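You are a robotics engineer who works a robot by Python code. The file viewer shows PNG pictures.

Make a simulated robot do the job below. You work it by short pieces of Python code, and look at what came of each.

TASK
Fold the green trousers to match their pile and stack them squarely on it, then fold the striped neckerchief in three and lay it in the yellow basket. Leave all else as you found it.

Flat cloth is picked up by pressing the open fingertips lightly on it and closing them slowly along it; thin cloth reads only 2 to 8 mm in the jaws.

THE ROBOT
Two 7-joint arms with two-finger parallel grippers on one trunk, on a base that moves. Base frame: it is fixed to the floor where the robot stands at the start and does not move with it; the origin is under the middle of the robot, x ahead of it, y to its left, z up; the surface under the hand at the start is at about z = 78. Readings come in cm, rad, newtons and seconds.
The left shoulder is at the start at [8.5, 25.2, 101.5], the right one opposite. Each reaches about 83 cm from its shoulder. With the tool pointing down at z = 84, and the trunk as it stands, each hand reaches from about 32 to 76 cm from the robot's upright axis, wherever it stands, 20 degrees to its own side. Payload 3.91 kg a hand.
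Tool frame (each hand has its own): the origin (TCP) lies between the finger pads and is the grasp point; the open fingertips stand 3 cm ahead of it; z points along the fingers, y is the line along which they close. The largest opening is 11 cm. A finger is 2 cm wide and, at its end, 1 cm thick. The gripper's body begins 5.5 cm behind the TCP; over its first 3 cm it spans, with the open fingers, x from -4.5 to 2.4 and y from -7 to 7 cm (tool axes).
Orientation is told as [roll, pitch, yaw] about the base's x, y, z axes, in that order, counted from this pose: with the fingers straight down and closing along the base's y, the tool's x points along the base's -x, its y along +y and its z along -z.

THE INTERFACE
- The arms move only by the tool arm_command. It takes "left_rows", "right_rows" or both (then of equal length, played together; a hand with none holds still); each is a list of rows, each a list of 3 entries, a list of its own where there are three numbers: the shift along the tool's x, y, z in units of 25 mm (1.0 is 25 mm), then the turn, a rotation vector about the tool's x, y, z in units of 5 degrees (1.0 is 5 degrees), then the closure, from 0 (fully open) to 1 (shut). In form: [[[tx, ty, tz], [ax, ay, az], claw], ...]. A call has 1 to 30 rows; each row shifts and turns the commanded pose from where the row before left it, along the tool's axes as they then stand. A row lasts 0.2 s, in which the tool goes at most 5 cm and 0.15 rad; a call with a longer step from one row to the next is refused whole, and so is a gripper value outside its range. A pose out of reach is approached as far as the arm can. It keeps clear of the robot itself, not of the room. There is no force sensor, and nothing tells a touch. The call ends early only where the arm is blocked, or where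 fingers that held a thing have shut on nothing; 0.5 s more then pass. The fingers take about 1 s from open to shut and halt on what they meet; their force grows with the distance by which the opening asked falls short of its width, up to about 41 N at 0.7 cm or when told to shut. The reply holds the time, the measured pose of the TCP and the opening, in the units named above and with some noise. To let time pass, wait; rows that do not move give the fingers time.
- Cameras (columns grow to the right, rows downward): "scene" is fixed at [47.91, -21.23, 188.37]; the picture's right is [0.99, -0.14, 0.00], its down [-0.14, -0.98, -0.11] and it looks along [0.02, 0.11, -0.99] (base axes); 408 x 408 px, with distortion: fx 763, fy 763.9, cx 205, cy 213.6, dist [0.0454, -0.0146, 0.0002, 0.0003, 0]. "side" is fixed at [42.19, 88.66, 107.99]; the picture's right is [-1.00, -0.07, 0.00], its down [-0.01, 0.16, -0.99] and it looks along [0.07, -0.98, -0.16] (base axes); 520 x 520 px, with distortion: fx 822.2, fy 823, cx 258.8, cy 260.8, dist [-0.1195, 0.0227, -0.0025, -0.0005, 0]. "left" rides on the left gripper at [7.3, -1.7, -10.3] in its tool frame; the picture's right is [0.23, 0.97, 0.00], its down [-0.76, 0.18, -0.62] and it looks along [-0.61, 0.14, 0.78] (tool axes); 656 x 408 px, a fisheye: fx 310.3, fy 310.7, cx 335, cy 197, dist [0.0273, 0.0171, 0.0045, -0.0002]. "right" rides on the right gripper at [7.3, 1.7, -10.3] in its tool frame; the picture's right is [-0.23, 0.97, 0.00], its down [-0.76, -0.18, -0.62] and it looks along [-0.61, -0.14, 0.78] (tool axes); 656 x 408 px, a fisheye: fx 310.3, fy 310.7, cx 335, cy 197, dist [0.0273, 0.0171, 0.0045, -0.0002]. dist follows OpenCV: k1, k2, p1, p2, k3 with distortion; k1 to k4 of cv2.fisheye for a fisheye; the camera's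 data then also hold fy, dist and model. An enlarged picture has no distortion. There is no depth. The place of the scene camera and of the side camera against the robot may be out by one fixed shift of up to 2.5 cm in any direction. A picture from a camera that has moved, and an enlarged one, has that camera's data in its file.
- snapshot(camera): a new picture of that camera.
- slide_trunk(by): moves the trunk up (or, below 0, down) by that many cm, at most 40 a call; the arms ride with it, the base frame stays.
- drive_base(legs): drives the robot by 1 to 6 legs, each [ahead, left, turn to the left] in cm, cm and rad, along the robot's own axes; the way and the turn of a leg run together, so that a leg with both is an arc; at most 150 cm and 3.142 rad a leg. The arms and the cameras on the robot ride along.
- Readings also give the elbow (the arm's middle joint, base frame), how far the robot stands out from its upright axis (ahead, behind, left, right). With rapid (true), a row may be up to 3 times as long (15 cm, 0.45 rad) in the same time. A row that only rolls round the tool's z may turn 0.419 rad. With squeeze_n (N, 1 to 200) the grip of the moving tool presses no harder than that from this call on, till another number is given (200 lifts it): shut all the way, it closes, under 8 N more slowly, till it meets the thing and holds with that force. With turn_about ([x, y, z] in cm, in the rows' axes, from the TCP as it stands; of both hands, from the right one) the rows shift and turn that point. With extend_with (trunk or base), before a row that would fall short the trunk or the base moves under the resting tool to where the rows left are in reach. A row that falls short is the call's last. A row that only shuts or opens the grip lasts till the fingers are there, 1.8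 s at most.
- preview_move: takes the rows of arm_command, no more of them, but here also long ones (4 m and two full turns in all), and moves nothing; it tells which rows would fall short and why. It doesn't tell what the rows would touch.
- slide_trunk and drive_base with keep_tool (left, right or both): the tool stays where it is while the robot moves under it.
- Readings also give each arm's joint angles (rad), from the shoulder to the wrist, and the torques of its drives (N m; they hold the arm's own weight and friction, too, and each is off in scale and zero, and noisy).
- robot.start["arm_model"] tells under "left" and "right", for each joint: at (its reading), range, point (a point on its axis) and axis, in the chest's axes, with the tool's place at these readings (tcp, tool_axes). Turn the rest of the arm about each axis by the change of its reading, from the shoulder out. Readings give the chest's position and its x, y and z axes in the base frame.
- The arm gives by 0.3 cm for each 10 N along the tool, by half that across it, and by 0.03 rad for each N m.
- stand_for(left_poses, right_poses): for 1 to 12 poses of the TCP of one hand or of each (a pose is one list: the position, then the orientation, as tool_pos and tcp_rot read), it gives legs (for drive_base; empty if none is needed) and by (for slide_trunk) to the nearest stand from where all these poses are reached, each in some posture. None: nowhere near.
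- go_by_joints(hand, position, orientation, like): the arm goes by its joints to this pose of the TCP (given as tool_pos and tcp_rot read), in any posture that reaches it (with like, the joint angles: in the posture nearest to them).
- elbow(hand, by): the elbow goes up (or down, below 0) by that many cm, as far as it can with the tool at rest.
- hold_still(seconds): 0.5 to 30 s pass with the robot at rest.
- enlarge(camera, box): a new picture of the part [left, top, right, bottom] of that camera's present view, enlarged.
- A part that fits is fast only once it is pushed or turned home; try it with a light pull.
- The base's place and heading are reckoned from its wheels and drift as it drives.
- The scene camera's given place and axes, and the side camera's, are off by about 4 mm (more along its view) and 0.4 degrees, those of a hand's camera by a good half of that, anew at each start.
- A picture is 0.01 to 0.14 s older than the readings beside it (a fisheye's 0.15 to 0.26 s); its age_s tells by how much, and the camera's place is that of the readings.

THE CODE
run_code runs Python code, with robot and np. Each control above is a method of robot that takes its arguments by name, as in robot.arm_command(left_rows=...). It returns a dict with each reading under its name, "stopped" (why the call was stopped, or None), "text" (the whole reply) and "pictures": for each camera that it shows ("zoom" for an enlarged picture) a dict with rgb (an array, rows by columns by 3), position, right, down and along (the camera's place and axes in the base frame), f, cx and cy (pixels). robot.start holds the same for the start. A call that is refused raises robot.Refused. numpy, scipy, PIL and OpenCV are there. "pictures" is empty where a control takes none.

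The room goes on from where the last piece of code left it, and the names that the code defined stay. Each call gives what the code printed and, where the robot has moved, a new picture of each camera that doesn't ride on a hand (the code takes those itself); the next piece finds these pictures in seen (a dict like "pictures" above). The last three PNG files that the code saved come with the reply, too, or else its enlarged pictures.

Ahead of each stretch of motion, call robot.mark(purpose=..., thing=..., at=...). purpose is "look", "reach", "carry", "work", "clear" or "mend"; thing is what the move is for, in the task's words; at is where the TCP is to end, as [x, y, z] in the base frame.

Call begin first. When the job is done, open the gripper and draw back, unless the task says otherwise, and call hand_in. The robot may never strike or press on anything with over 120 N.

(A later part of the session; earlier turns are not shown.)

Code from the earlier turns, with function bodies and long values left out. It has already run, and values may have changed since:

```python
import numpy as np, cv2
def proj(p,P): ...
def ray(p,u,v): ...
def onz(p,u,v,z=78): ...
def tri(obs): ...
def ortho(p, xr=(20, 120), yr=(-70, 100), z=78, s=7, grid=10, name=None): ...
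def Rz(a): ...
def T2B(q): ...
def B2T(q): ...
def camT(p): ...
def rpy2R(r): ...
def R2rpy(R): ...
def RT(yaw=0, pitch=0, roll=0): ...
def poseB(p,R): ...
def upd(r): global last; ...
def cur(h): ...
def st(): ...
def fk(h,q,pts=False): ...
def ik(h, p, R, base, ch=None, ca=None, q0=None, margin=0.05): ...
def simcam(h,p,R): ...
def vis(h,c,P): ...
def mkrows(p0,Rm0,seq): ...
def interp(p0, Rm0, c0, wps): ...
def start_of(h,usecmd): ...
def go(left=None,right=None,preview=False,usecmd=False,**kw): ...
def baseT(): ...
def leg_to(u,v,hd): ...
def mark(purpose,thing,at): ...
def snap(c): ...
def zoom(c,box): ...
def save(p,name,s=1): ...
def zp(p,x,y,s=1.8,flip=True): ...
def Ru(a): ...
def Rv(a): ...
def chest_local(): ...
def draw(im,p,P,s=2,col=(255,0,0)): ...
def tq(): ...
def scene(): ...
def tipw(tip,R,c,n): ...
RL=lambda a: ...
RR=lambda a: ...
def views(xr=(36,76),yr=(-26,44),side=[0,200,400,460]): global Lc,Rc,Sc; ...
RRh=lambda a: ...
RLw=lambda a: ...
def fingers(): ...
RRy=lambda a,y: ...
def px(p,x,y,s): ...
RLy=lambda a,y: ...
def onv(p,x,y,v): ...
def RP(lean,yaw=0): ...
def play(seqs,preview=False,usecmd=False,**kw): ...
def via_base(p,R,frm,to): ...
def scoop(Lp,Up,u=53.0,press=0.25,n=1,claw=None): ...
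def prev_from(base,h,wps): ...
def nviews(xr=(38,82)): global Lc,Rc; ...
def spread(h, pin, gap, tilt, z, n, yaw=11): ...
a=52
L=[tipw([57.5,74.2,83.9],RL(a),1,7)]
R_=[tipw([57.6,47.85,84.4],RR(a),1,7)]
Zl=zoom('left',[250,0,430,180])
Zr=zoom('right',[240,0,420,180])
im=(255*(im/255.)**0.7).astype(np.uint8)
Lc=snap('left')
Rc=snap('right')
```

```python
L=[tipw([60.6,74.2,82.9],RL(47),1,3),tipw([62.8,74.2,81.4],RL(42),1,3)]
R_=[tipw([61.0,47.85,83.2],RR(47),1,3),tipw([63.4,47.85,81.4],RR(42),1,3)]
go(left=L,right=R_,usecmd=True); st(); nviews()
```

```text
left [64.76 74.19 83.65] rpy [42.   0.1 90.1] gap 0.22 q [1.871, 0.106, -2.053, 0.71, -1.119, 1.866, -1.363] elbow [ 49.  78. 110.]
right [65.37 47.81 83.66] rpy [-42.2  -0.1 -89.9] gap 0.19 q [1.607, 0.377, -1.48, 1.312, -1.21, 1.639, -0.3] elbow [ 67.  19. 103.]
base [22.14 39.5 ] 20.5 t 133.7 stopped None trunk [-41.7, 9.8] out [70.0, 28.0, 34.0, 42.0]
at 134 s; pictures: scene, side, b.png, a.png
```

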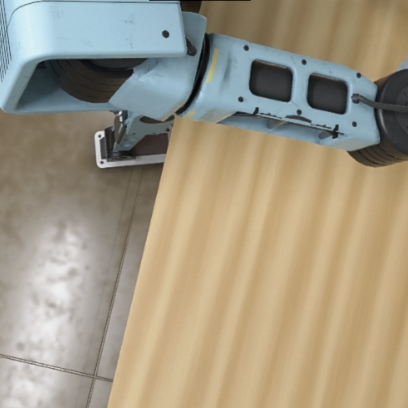

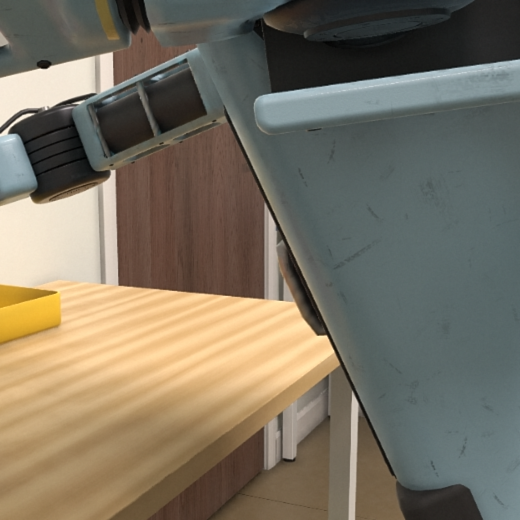

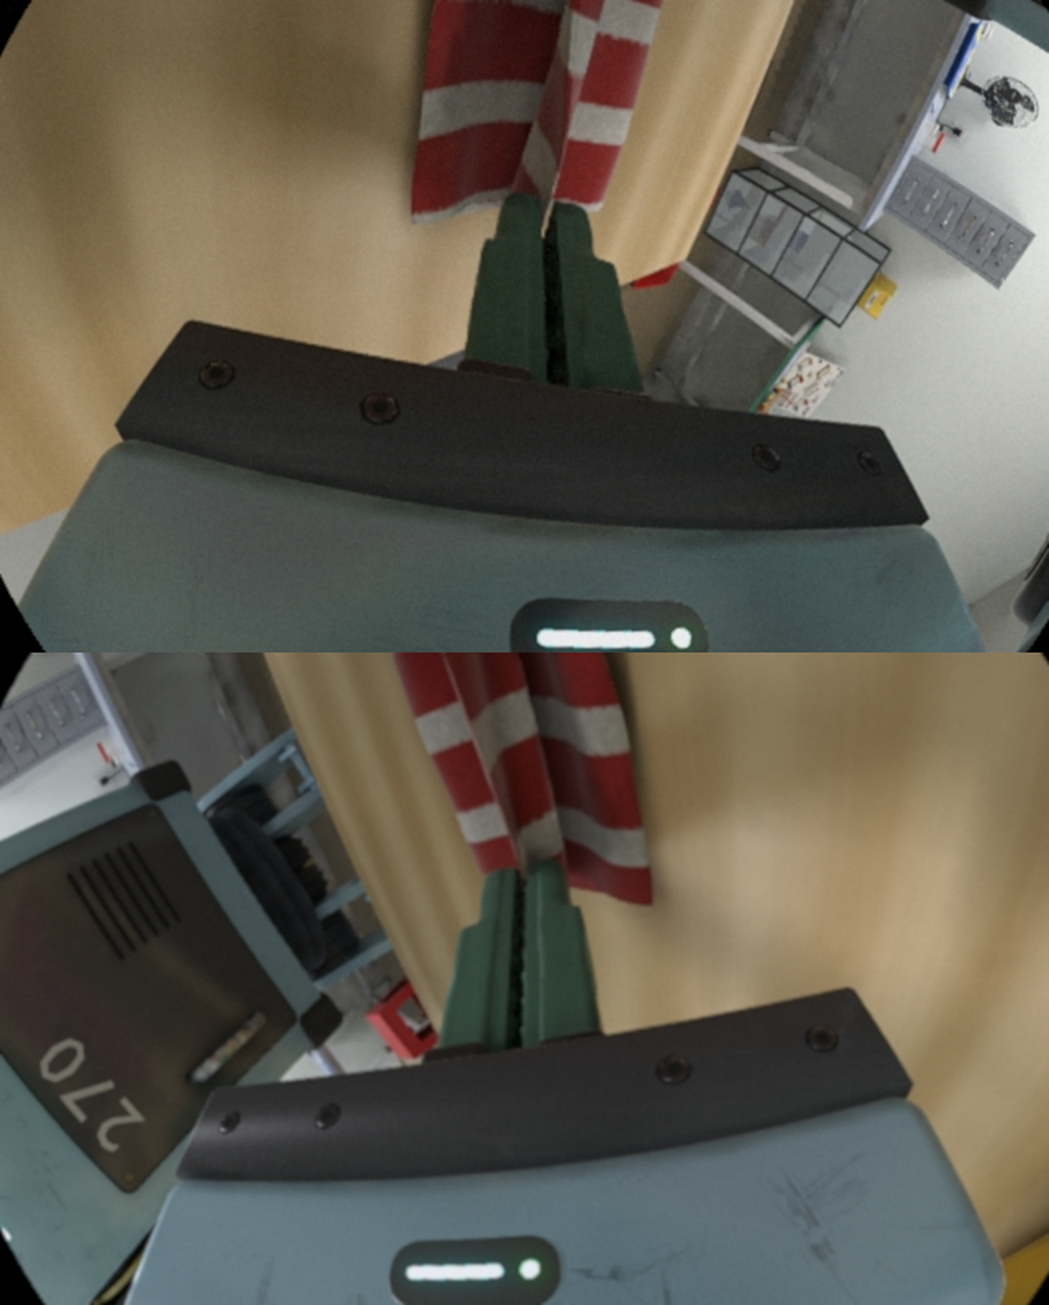

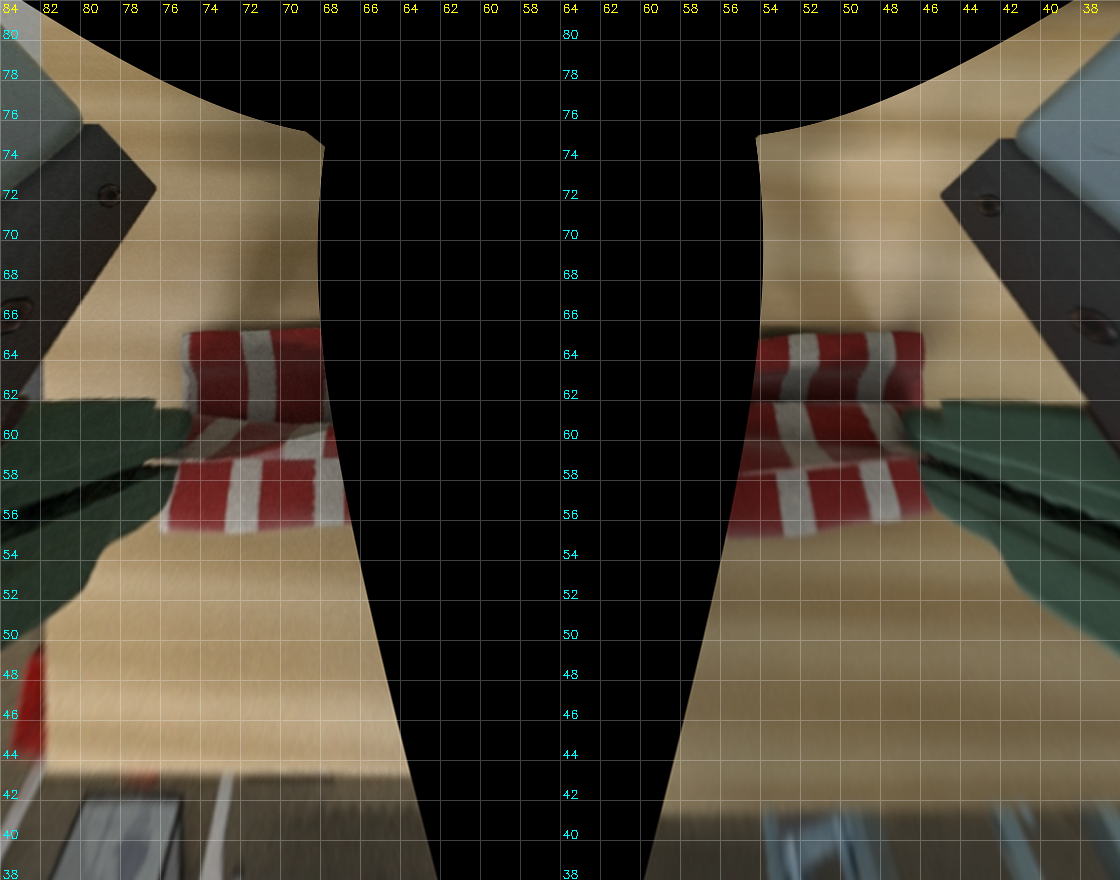

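```python
L=[tipw([63.6,74.1,80.4],RL(39),1,2),tipw([63.9,74.05,79.7],RL(37),1,2),tipw([64.0,74.05,79.9],RL(35),0.82,3),tipw([67.2,74.05,80.0],RL(25),0.82,4)]
R_=[tipw([64.0,47.95,80.4],RR(39),1,2),tipw([64.3,48.0,79.7],RR(37),1,2),tipw([64.4,48.0,79.9],RR(35),0.82,3),tipw([67.6,48.0,80.0],RR(25),0.82,4)]
go(left=L,right=R_,usecmd=True); st(); nviews()
```

```text
left [68.49 74.04 82.76] rpy [25.3  0.1 89.9] gap 1.95 q [1.918, 0.176, -2.012, 0.866, -1.203, 1.592, -1.297] elbow [ 48.  80. 111.]
right [68.88 47.92 82.69] rpy [-25.1   0.1 -90.1] gap 1.98 q [1.67, 0.405, -1.531, 1.401, -1.431, 1.524, -0.241] elbow [ 68.  19. 105.]
base [22.14 39.5 ] 20.5 t 136.3 stopped None trunk [-41.7, 9.8] out [70.0, 28.0, 36.0, 42.0]
at 136 s; pictures: scene, side, b.png, a.png
```

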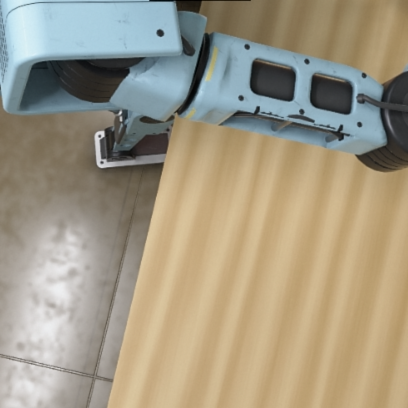

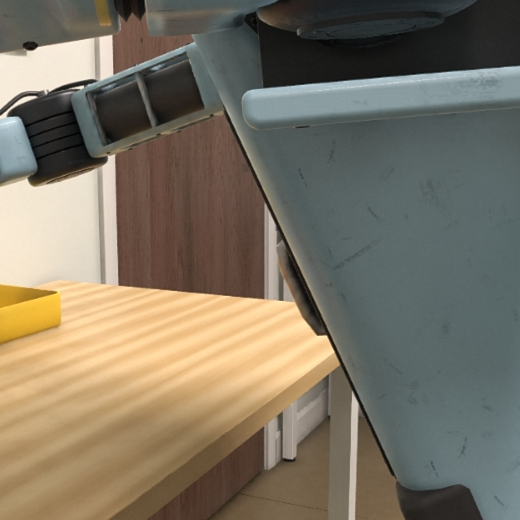

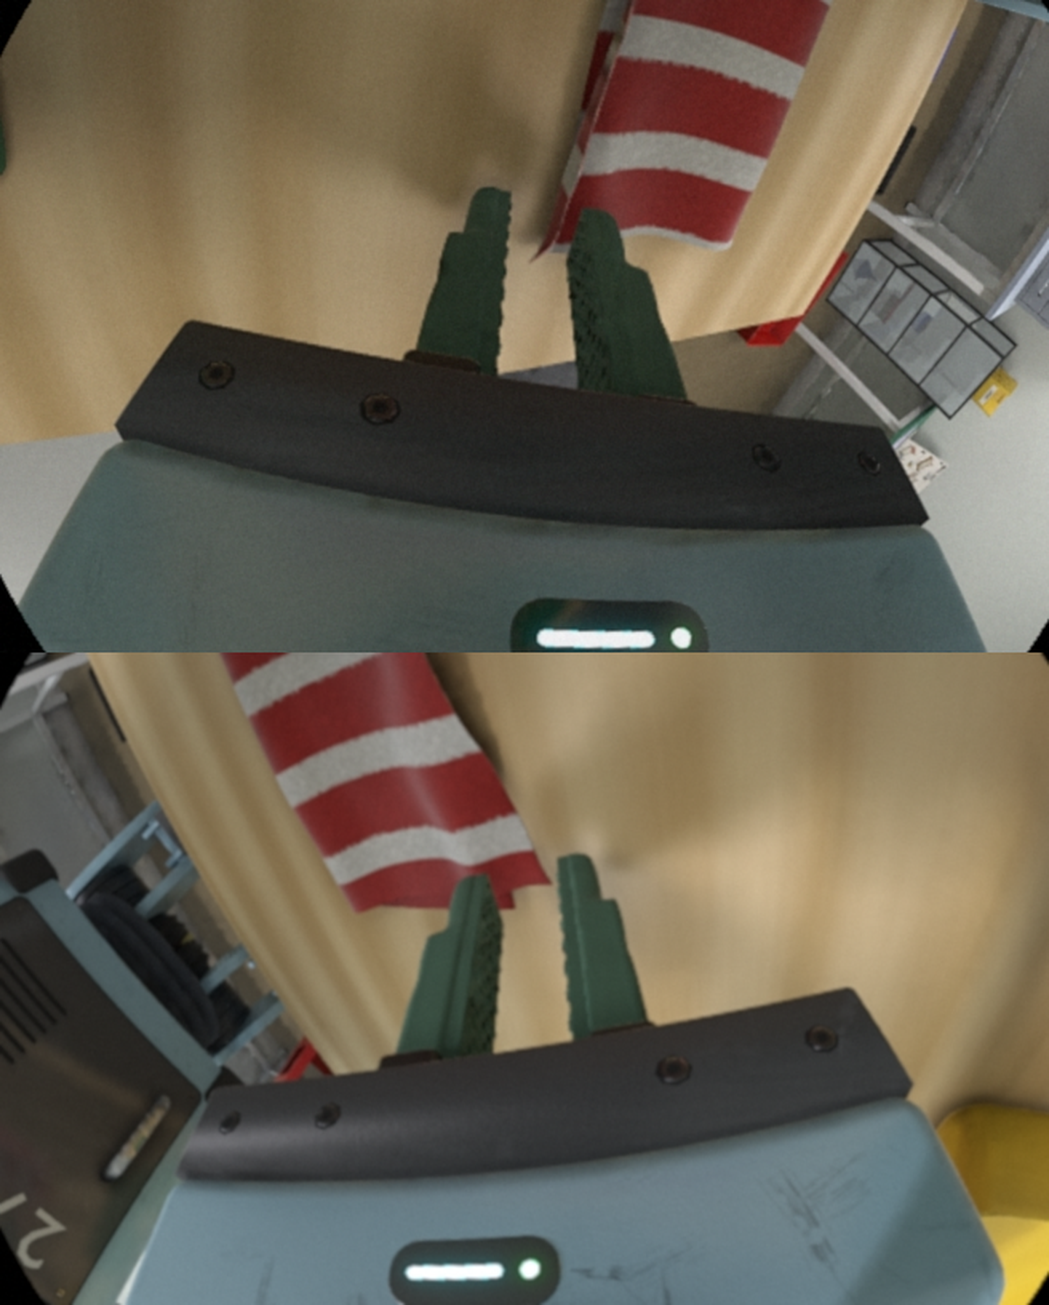

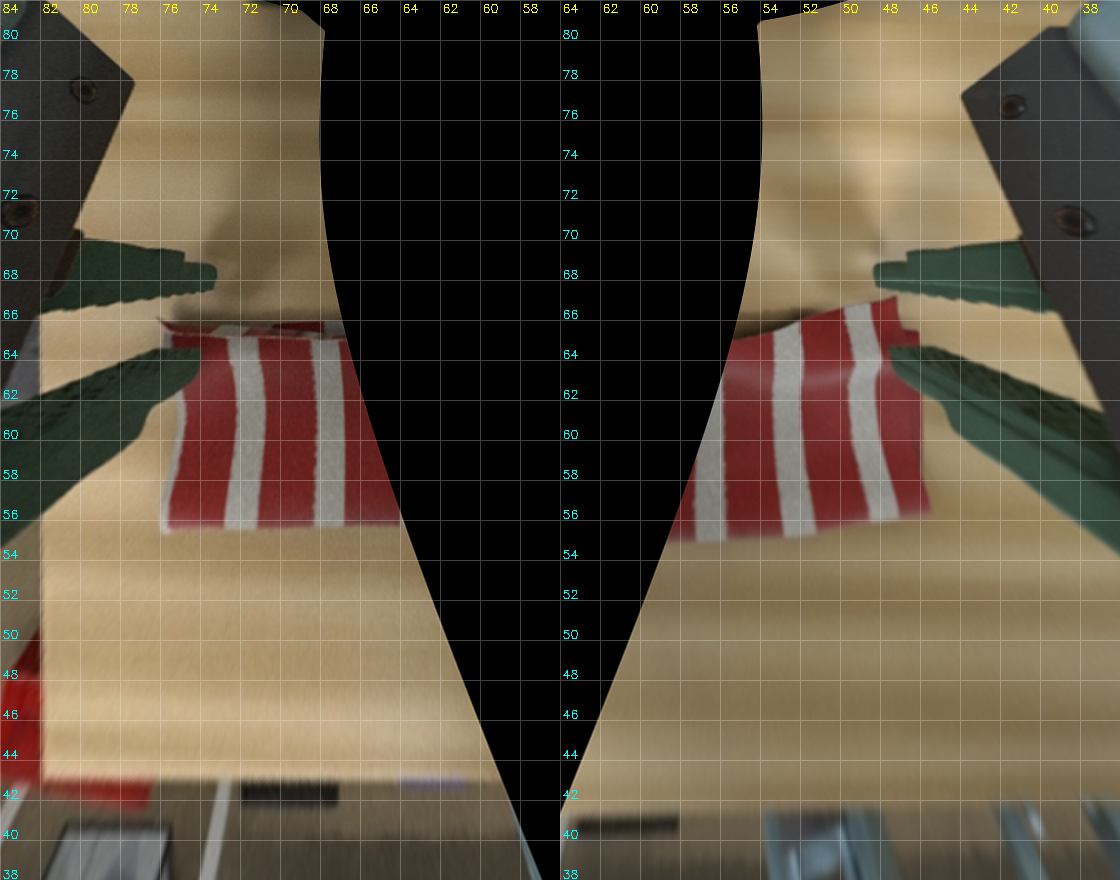

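```python
import linecache
ks=[k for k in linecache.cache.keys() if not k.endswith('.py') or 'piece' in k or 'code' in k]
print(len(ks),ks[:5],ks[-5:])
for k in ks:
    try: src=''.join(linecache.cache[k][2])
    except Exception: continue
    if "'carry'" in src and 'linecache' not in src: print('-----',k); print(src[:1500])
```

```text
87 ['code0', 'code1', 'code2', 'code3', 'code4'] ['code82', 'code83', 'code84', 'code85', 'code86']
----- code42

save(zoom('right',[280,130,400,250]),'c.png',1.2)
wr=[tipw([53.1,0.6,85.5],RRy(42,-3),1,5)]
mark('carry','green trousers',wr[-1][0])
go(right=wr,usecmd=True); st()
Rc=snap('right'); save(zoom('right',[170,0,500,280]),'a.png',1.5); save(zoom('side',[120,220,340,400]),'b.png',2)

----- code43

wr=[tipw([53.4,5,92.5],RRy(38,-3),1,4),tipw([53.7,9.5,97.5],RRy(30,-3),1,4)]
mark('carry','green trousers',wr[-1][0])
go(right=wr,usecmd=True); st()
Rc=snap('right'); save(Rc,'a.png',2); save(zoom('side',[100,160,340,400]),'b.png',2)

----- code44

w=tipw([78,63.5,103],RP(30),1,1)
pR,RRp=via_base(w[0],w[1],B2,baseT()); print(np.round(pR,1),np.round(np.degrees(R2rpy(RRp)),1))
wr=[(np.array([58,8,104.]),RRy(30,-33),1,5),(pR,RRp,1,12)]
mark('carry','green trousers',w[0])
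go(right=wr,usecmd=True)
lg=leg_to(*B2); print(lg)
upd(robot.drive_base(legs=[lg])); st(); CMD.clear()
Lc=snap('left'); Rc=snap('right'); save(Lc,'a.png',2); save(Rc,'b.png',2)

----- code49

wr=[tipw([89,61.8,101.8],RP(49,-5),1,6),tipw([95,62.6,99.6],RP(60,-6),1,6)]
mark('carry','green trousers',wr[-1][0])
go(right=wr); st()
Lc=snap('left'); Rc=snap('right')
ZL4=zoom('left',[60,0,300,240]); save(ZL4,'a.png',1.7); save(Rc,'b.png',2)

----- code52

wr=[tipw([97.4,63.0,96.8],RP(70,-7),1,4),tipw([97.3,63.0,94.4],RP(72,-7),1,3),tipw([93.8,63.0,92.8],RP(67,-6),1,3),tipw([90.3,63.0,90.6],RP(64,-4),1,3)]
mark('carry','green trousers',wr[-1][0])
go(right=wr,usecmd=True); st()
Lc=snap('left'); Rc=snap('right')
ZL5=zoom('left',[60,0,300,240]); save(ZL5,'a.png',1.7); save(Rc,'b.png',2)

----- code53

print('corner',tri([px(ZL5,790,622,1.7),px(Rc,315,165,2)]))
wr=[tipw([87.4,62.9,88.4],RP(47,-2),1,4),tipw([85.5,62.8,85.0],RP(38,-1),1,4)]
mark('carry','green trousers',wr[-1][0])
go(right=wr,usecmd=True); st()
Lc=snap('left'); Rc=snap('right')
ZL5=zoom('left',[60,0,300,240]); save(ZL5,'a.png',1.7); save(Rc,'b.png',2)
at 136 s; pictures: none, as the robot has not moved
```

```python
wl=[tipw([66.3,74.2,83.5],Rv(14)@RT(75),0.78,4),tipw([60.6,72.6,84.5],RT(0),0.67,10)]
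wr=[tipw([66.6,47.8,83.5],Rv(14)@RT(-75),0.78,4),tipw([60.9,49.4,84.5],RT(0),0.67,10)]
el=wl+[tipw([60.6,72.6,78.3],RT(0),0.67,3),tipw([60.6,70.7,78.3],RT(0),1,3),tipw([60.6,69.5,92],RT(0,0,-12),1,6)]
er=wr+[tipw([60.9,49.4,78.3],RT(0),0.67,3),tipw([60.9,51.3,78.3],RT(0),1,3),tipw([60.9,52.5,92],RT(0,0,12),1,6)]
print(np.round(RT(0,0,-12)[:,2],2),np.round(RT(0,0,12)[:,2],2))
go(left=el,right=er,usecmd=True,preview=True)
for base in [(26,19.6,0),(24,22,0),(24,26,-5),(22,30,-8)]:
    pl=[tipw([70,29,93],RT(0),1,1),tipw([92.7,28.5,92],RT(0),1,1),tipw([92.7,29.5,78.6],RT(0),1,1),tipw([92.7,31.5,78.6],RT(0),0.67,1)]
    pr=[tipw([70,10,93],RT(0),1,1),tipw([92.7,11,92],RT(0),1,1),tipw([92.7,10,78.6],RT(0),1,1),tipw([92.7,8,78.6],RT(0),0.67,1)]
    print(base); print('  ',prev_from(base,'left',pl)[:400]); print('  ',prev_from(base,'right',pr)[:400])
```

```text
[ 0.   -0.21 -0.98] [ 0.    0.21 -0.98]
left 26 max step 3.64 max turn 7.6
right 26 max step 3.64 max turn 7.6
every row is in reach
(26, 19.6, 0)
   every row is in reach
   right hand would fall short: row 3 (row 3: the arm is stretched; short by 1.2 cm and 0.0 rad; another posture of the arm reaches the last pose; with extend_with the robot looks for a place from which the rows are in reach)
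(24, 22, 0)
   left hand would fall short: row 2, 3, 4 (row 2: the arm is stretched; short by 1.5 cm and 0.0 rad; the last pose is in reach with the trunk moved by -5.0 cm; with extend_with the robot looks for a place from which the rows are in reach)
   right hand would fall short: row 2, 3, 4 (row 2: the arm is stretched; short by 0.3 cm and 0.0 rad; the last pose is in reach with the trunk moved by -5.0 cm; with extend_with the robot looks for a place from which the rows are in reach)
(24, 26, -5)
   left hand would fall short: row 3, 4 (row 3: the arm is stretched; short by 11.2 cm and 0.0 rad; the last pose is in reach with the trunk moved by -5.0 cm; with extend_with the robot looks for a place from which the rows are in reach)
   right hand would fall short: row 2, 3, 4 (row 2: the arm is stretched; short by 1.9 cm and 0.0 rad; the last pose is in reach with the trunk moved by -10.0 cm; with extend_with the robot looks for a place from which the rows are in reach)
(22, 30, -8)
   left hand would fall short: row 2, 3, 4 (row 2: the arm is stretched; short by 2.4 cm and 0.0 rad; the last pose is in reach with the trunk moved by -10.0 cm; with extend_with the robot looks for a place from which the rows are in reach)
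   right hand would fall short: row 2, 3, 4 (row 2: the arm is stretched; short by 4.7 cm and 0.0 rad; the last pose is in reach with the trunk moved by -25.0 cm; with extend_with the robot looks for a place from which the rows are in reach)
at 136 s; pictures: scene, side
```

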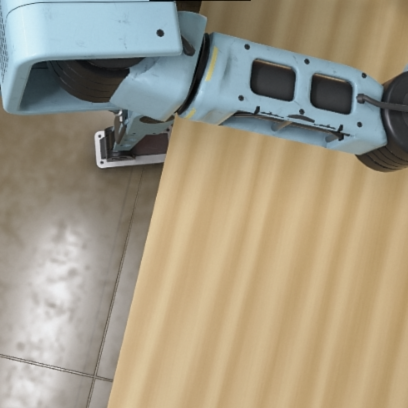

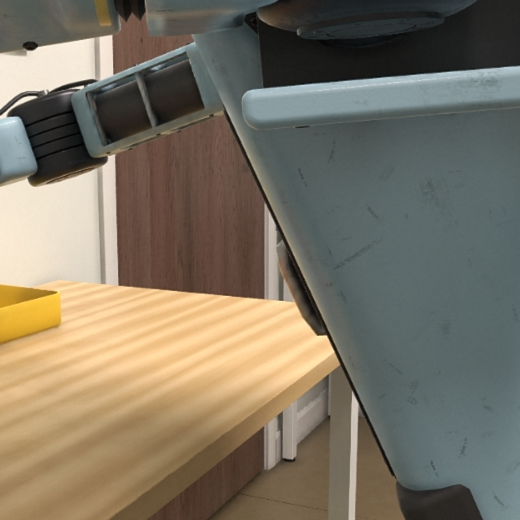

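```python
mark('reach','striped neckerchief',[60.7,49.4,81.3])
go(left=wl,right=wr,usecmd=True); st()
Lc=snap('left'); Rc=snap('right'); save(np.vstack([Lc['rgb'],Rc['rgb']]),'b.png',1.6)
a=ortho(Lc,xr=(48,72),yr=(42,80),s=26,grid=2,z=78.6); b=ortho(Rc,xr=(48,72),yr=(42,80),s=26,grid=2,z=78.6); save(np.vstack([a,b]),'a.png')
```

```text
left [60.6  72.64 87.55] rpy [0.1 0.  0.1] gap 3.66 q [2.117, 0.644, -1.983, 1.845, -1.58, 1.215, -2.314] elbow [ 39.  92. 117.]
right [60.88 49.34 87.51] rpy [0.  0.3 0.2] gap 3.6 q [1.829, 0.389, -1.655, 1.953, -1.777, 1.491, -1.21] elbow [ 69.  20. 110.]
base [22.14 39.5 ] 20.5 t 139.7 stopped None trunk [-41.7, 9.8] out [53.0, 28.0, 50.0, 41.0]
at 140 s; pictures: scene, side, b.png, a.png
```

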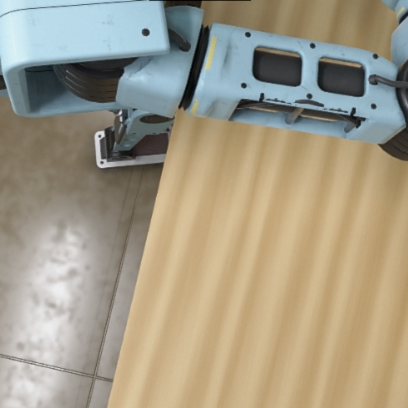

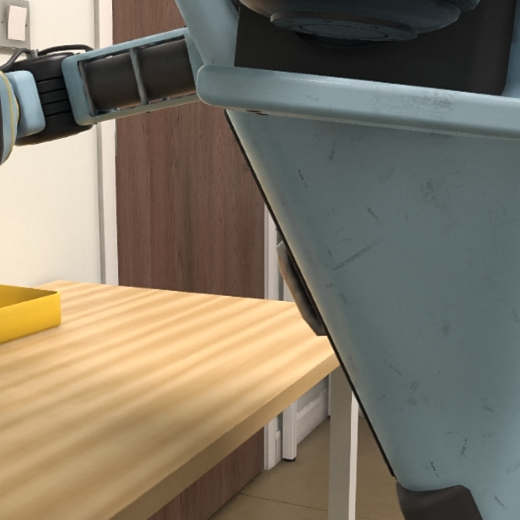

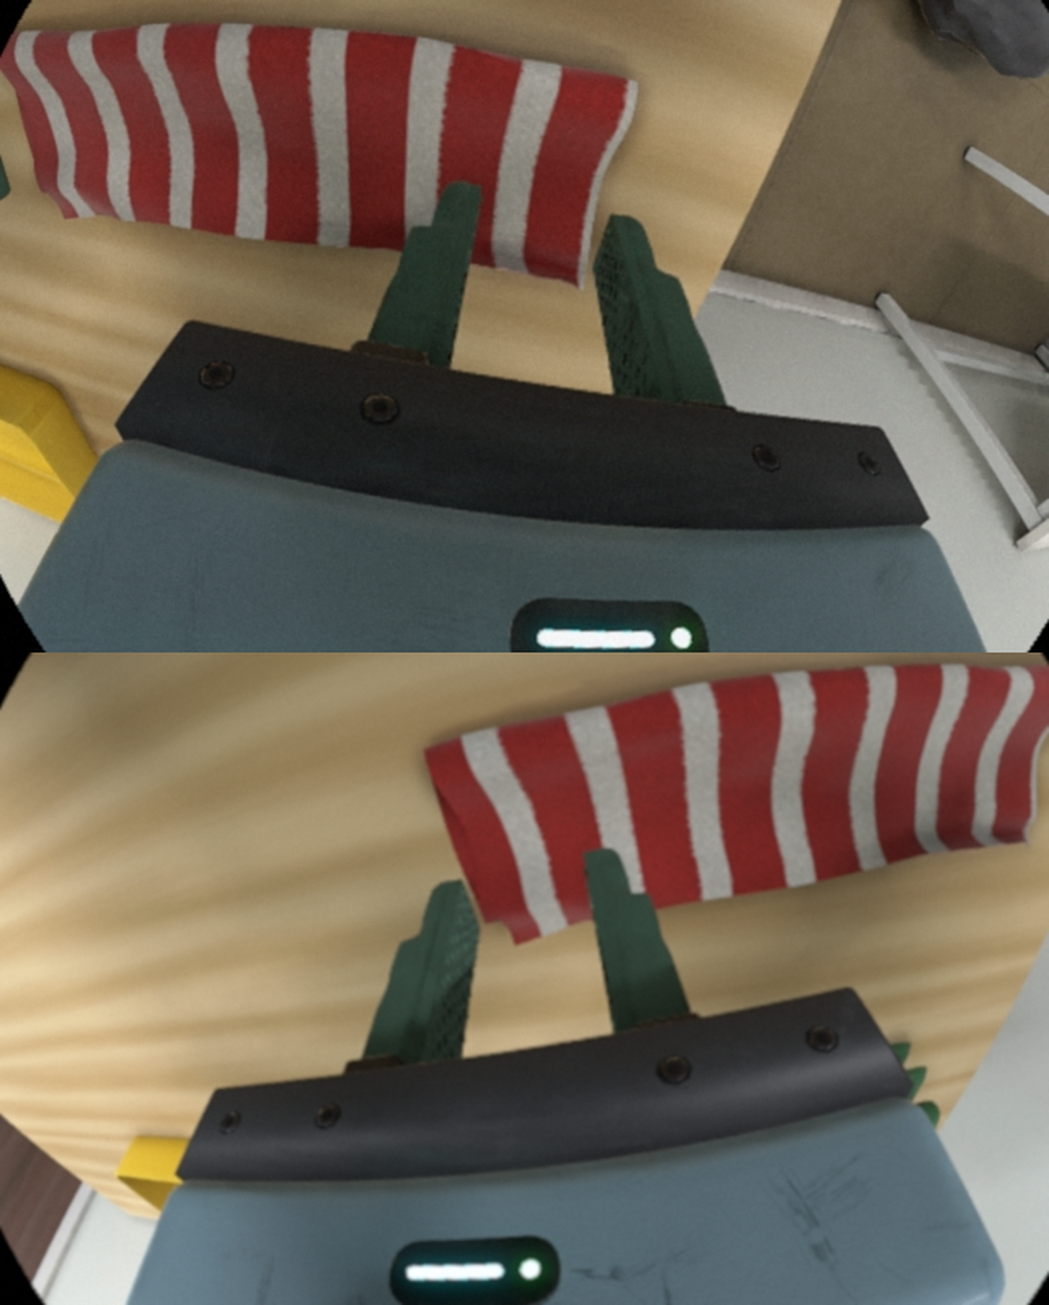

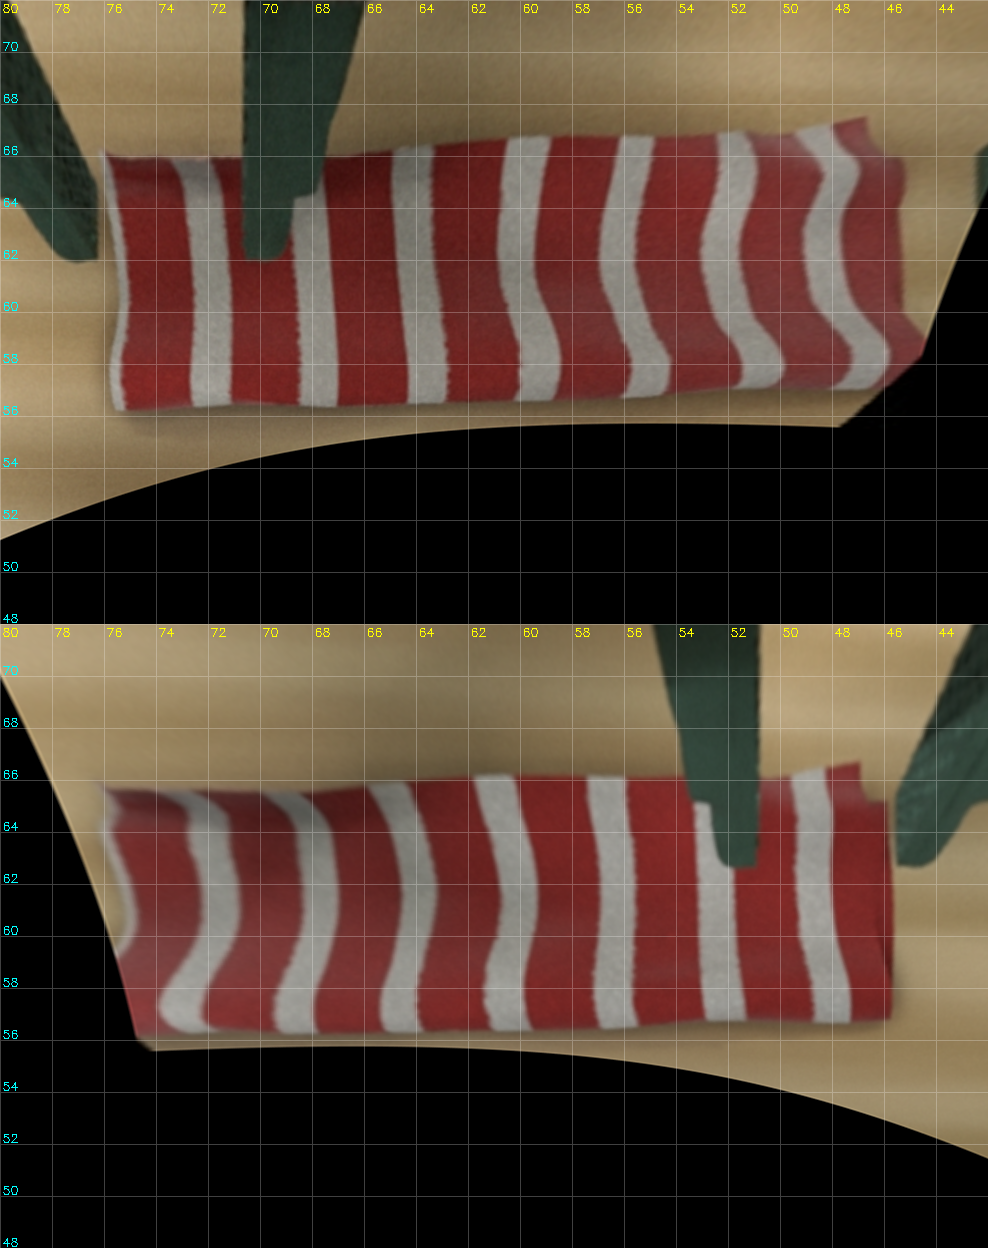

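```python
wl=[tipw([60.9,72.7,80.0],RT(0),0.66,3),tipw([60.9,72.7,78.2],RT(0),0.66,3)]
wr=[tipw([61.3,48.9,80.0],RT(0),0.66,3),tipw([61.3,48.9,78.2],RT(0),0.66,3)]
tq(); go(left=wl,right=wr,usecmd=True); st(); tq(); fingers()
Lc=snap('left'); Rc=snap('right'); save(np.vstack([Lc['rgb'],Rc['rgb']]),'b.png',1.6)
```

```text
tqL [16.97, -0.2, 7.43, 1.37, -0.01, -0.06, 0.14] 
tqR [21.37, -1.1, 8.97, -0.36, 0.01, 0.05, 0.15]
left [60.85 72.69 81.39] rpy [0.1 0.  0.2] gap 3.66 q [2.004, 0.597, -2.035, 1.758, -1.665, 1.115, -2.313] elbow [ 40.  91. 114.]
right [61.25 48.89 81.4 ] rpy [0.2 0.3 0.1] gap 3.6 q [1.73, 0.389, -1.73, 1.881, -1.895, 1.401, -1.244] elbow [ 68.  19. 106.]
base [22.14 39.5 ] 20.5 t 141.2 stopped None trunk [-41.7, 9.8] out [53.0, 28.0, 49.0, 41.0]
tqL [16.11, -0.19, 6.02, 2.19, -0.09, -0.22, 0.18] 
tqR [19.57, -1.25, 7.83, 0.45, 0.11, 0.03, 0.07]
at 141 s; pictures: scene, side, a.png, b.png
```

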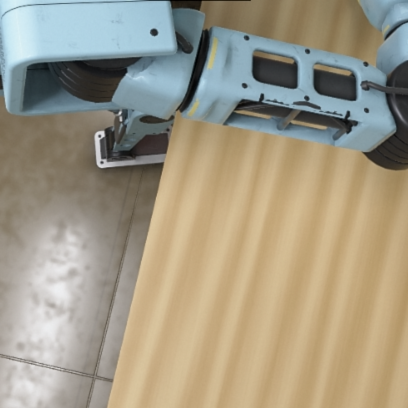

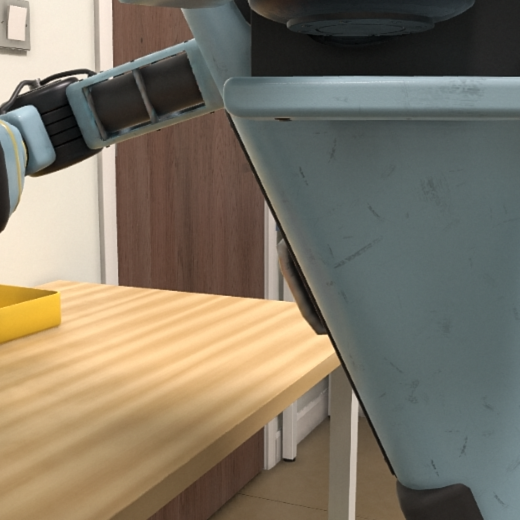

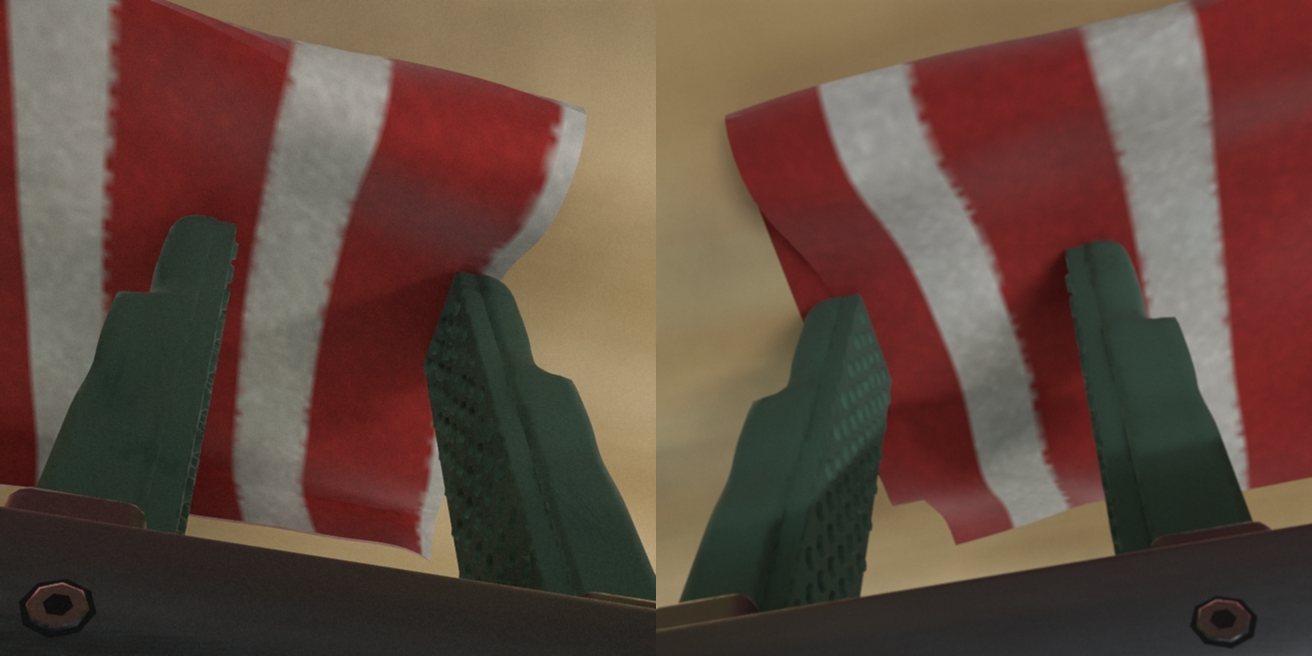

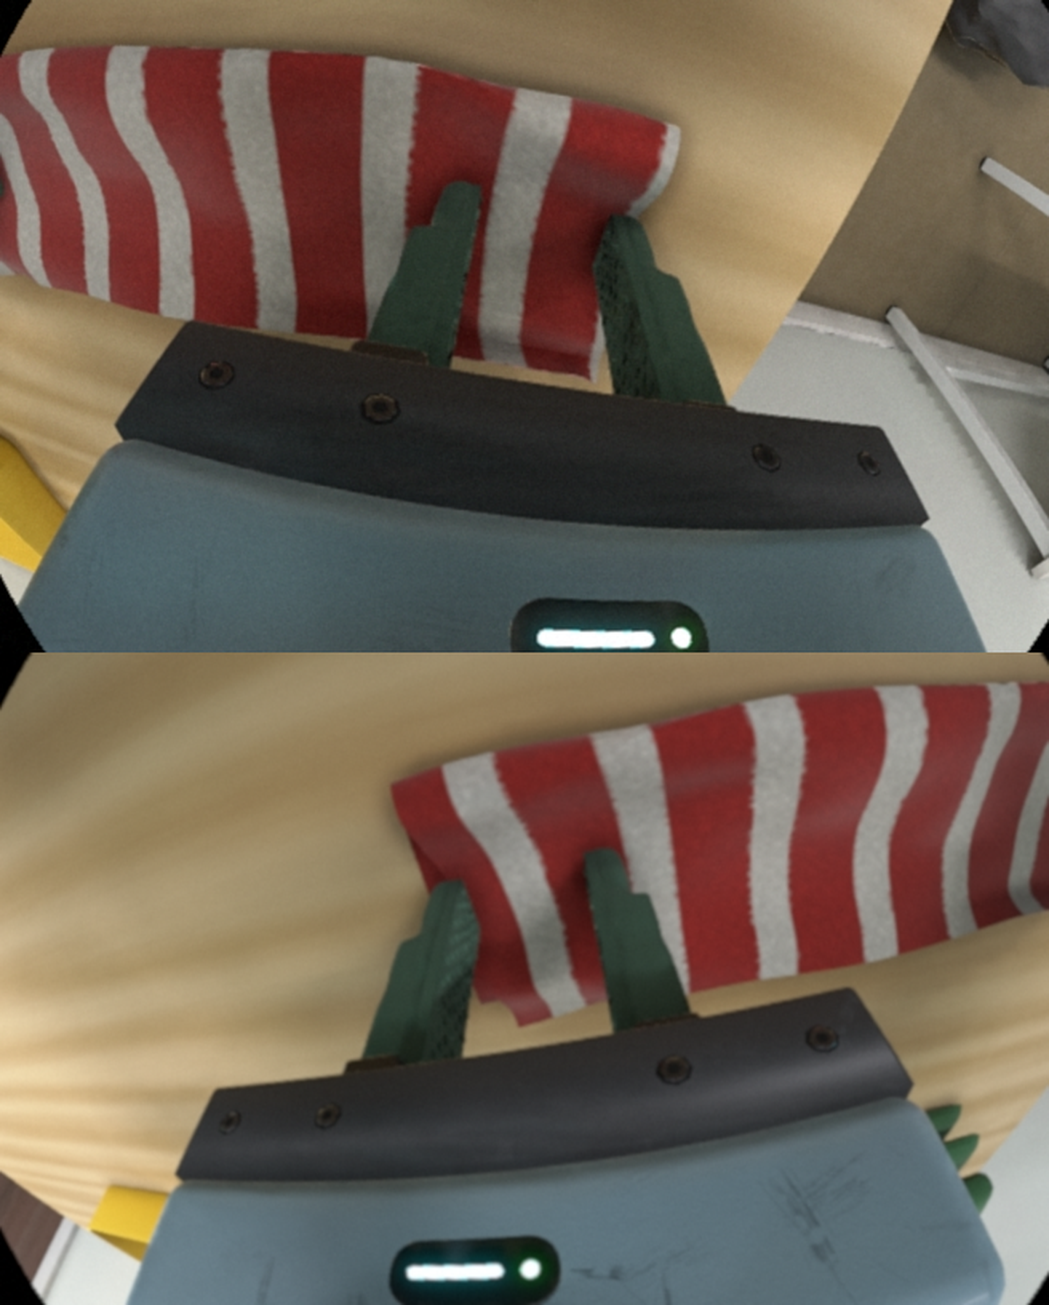

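```python
wl=[tipw([60.9,72.65,78.05],RT(0),0.67,1),tipw([60.9,71.1,78.05],RT(0),0.96,7),tipw([60.9,71.0,78.15],RT(0),1,2)]
wr=[tipw([61.3,48.95,78.05],RT(0),0.67,1),tipw([61.3,50.5,78.05],RT(0),0.96,7),tipw([61.3,50.6,78.15],RT(0),1,2)]
go(left=wl,right=wr,usecmd=True); st(); tq(); fingers()
Lc=snap('left'); Rc=snap('right'); save(np.vstack([Lc['rgb'],Rc['rgb']]),'b.png',1.6)
```

```text
left [60.87 71.06 81.38] rpy [-0.1 -0.2  0.2] gap 0.22 q [1.998, 0.569, -2.028, 1.768, -1.677, 1.117, -2.271] elbow [ 41.  90. 114.]
right [61.28 50.47 81.36] rpy [ 0.   0.2 -0.1] gap 0.15 q [1.728, 0.342, -1.723, 1.831, -1.887, 1.407, -1.248] elbow [ 68.  21. 106.]
base [22.14 39.5 ] 20.5 t 144.0 stopped None trunk [-41.7, 9.8] out [52.0, 28.0, 48.0, 40.0]
tqL [15.75, -0.28, 5.88, 2.08, -0.07, -0.2, 0.16] 
tqR [19.28, -0.4, 7.36, -0.13, -0.23, -0.02, 0.06]
at 144 s; pictures: scene, side, a.png, b.png
```

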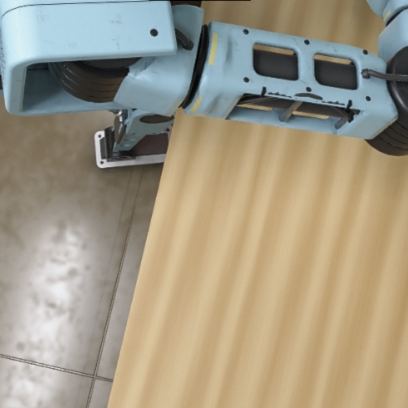

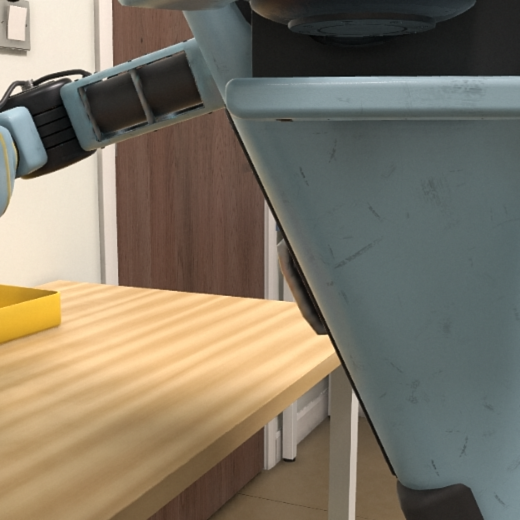

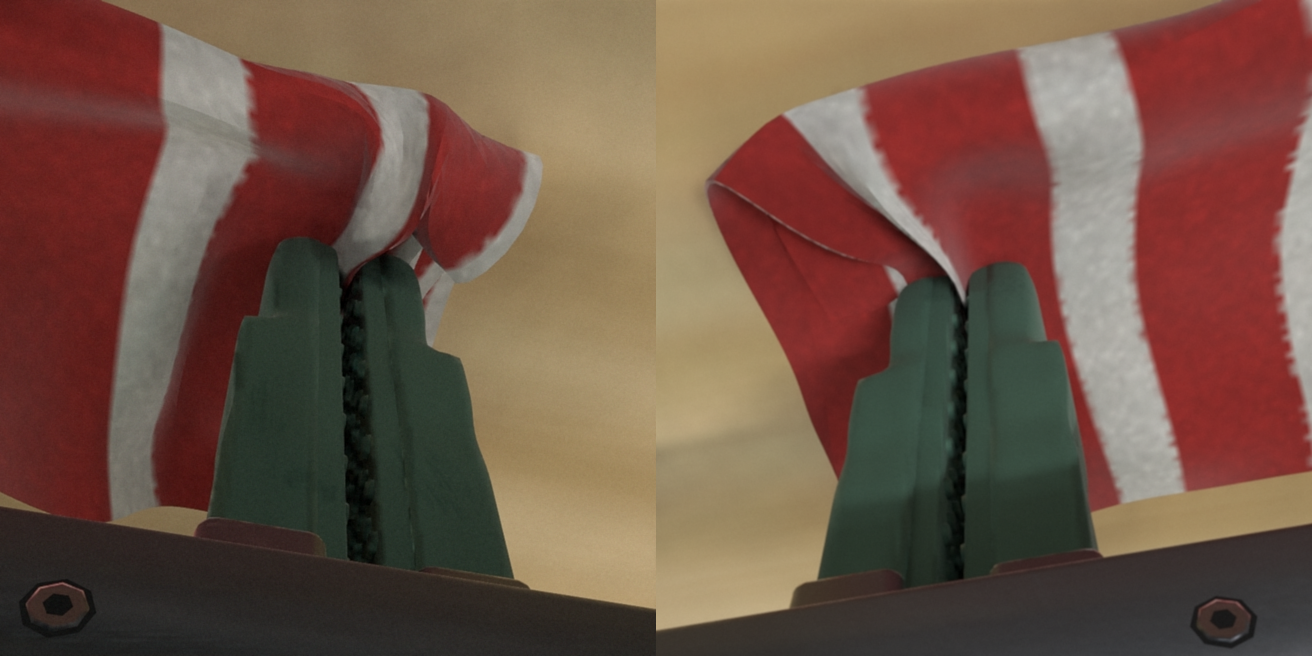

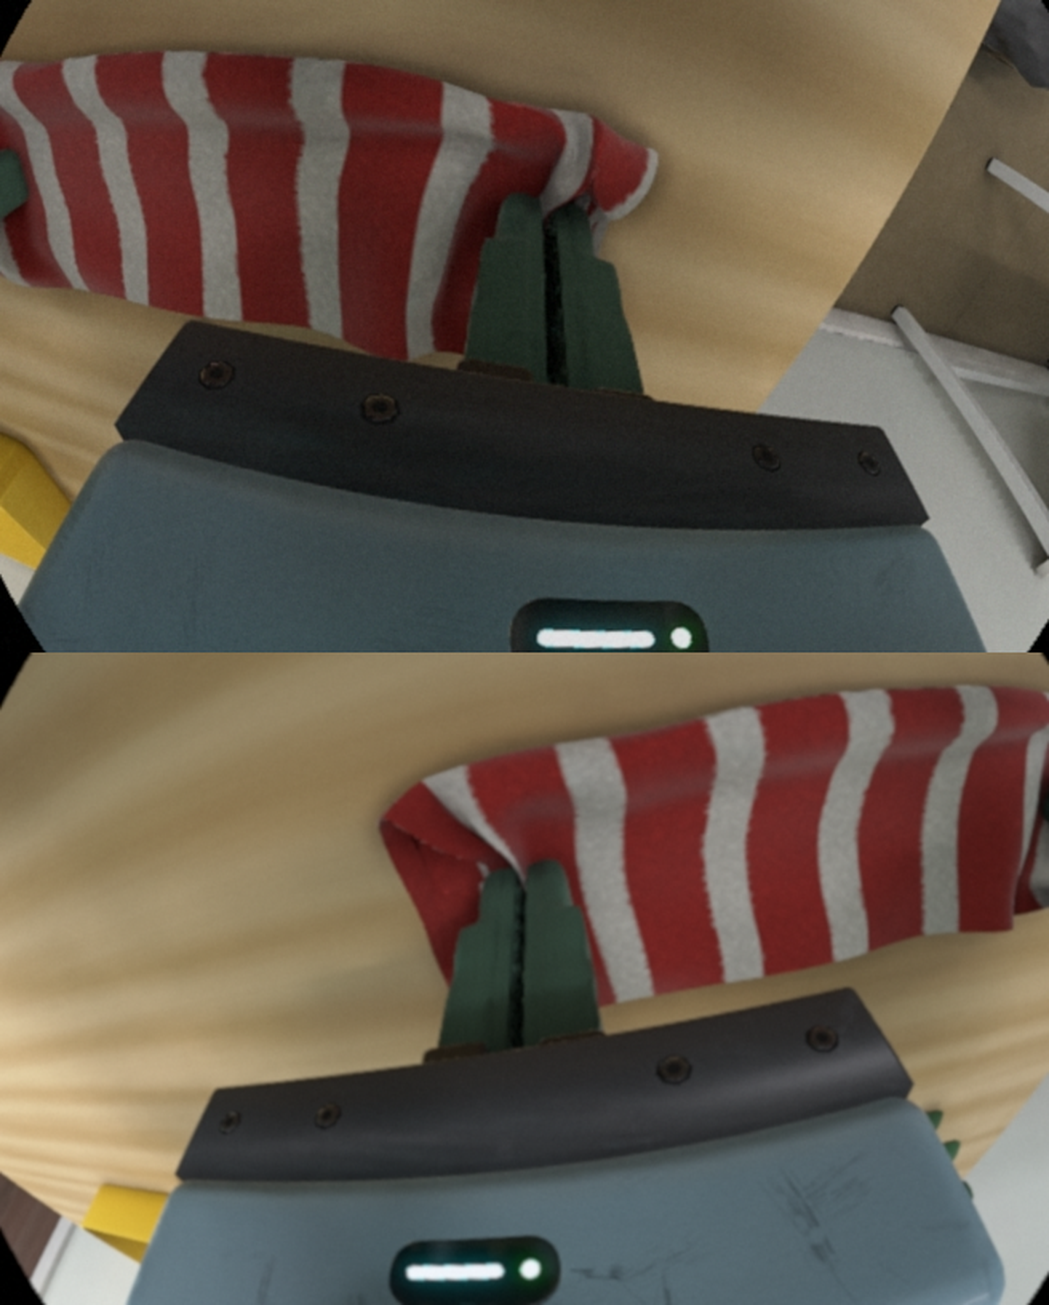

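```python
ZL=zoom('left',[270,50,440,220]); ZR=zoom('right',[220,50,390,220])
a=ortho(ZL,xr=(54,68),yr=(66,78),s=52,grid=1,z=78.4); b=ortho(ZR,xr=(54,68),yr=(43,55),s=52,grid=1,z=78.4); save(np.hstack([a,b]),'a.png')
Z1=zoom('left',[330,80,430,180]); Z2=zoom('right',[230,80,340,190]); im=np.hstack([Z1['rgb'],Z2['rgb']]); save((255*(im/255.)**0.7).astype(np.uint8),'b.png')
Z3=zoom('right',[576,30,656,190]); save((255*(Z3['rgb']/255.)**0.7).astype(np.uint8),'c.png')
```

```text
at 144 s; pictures: a.png, b.png, c.png
```

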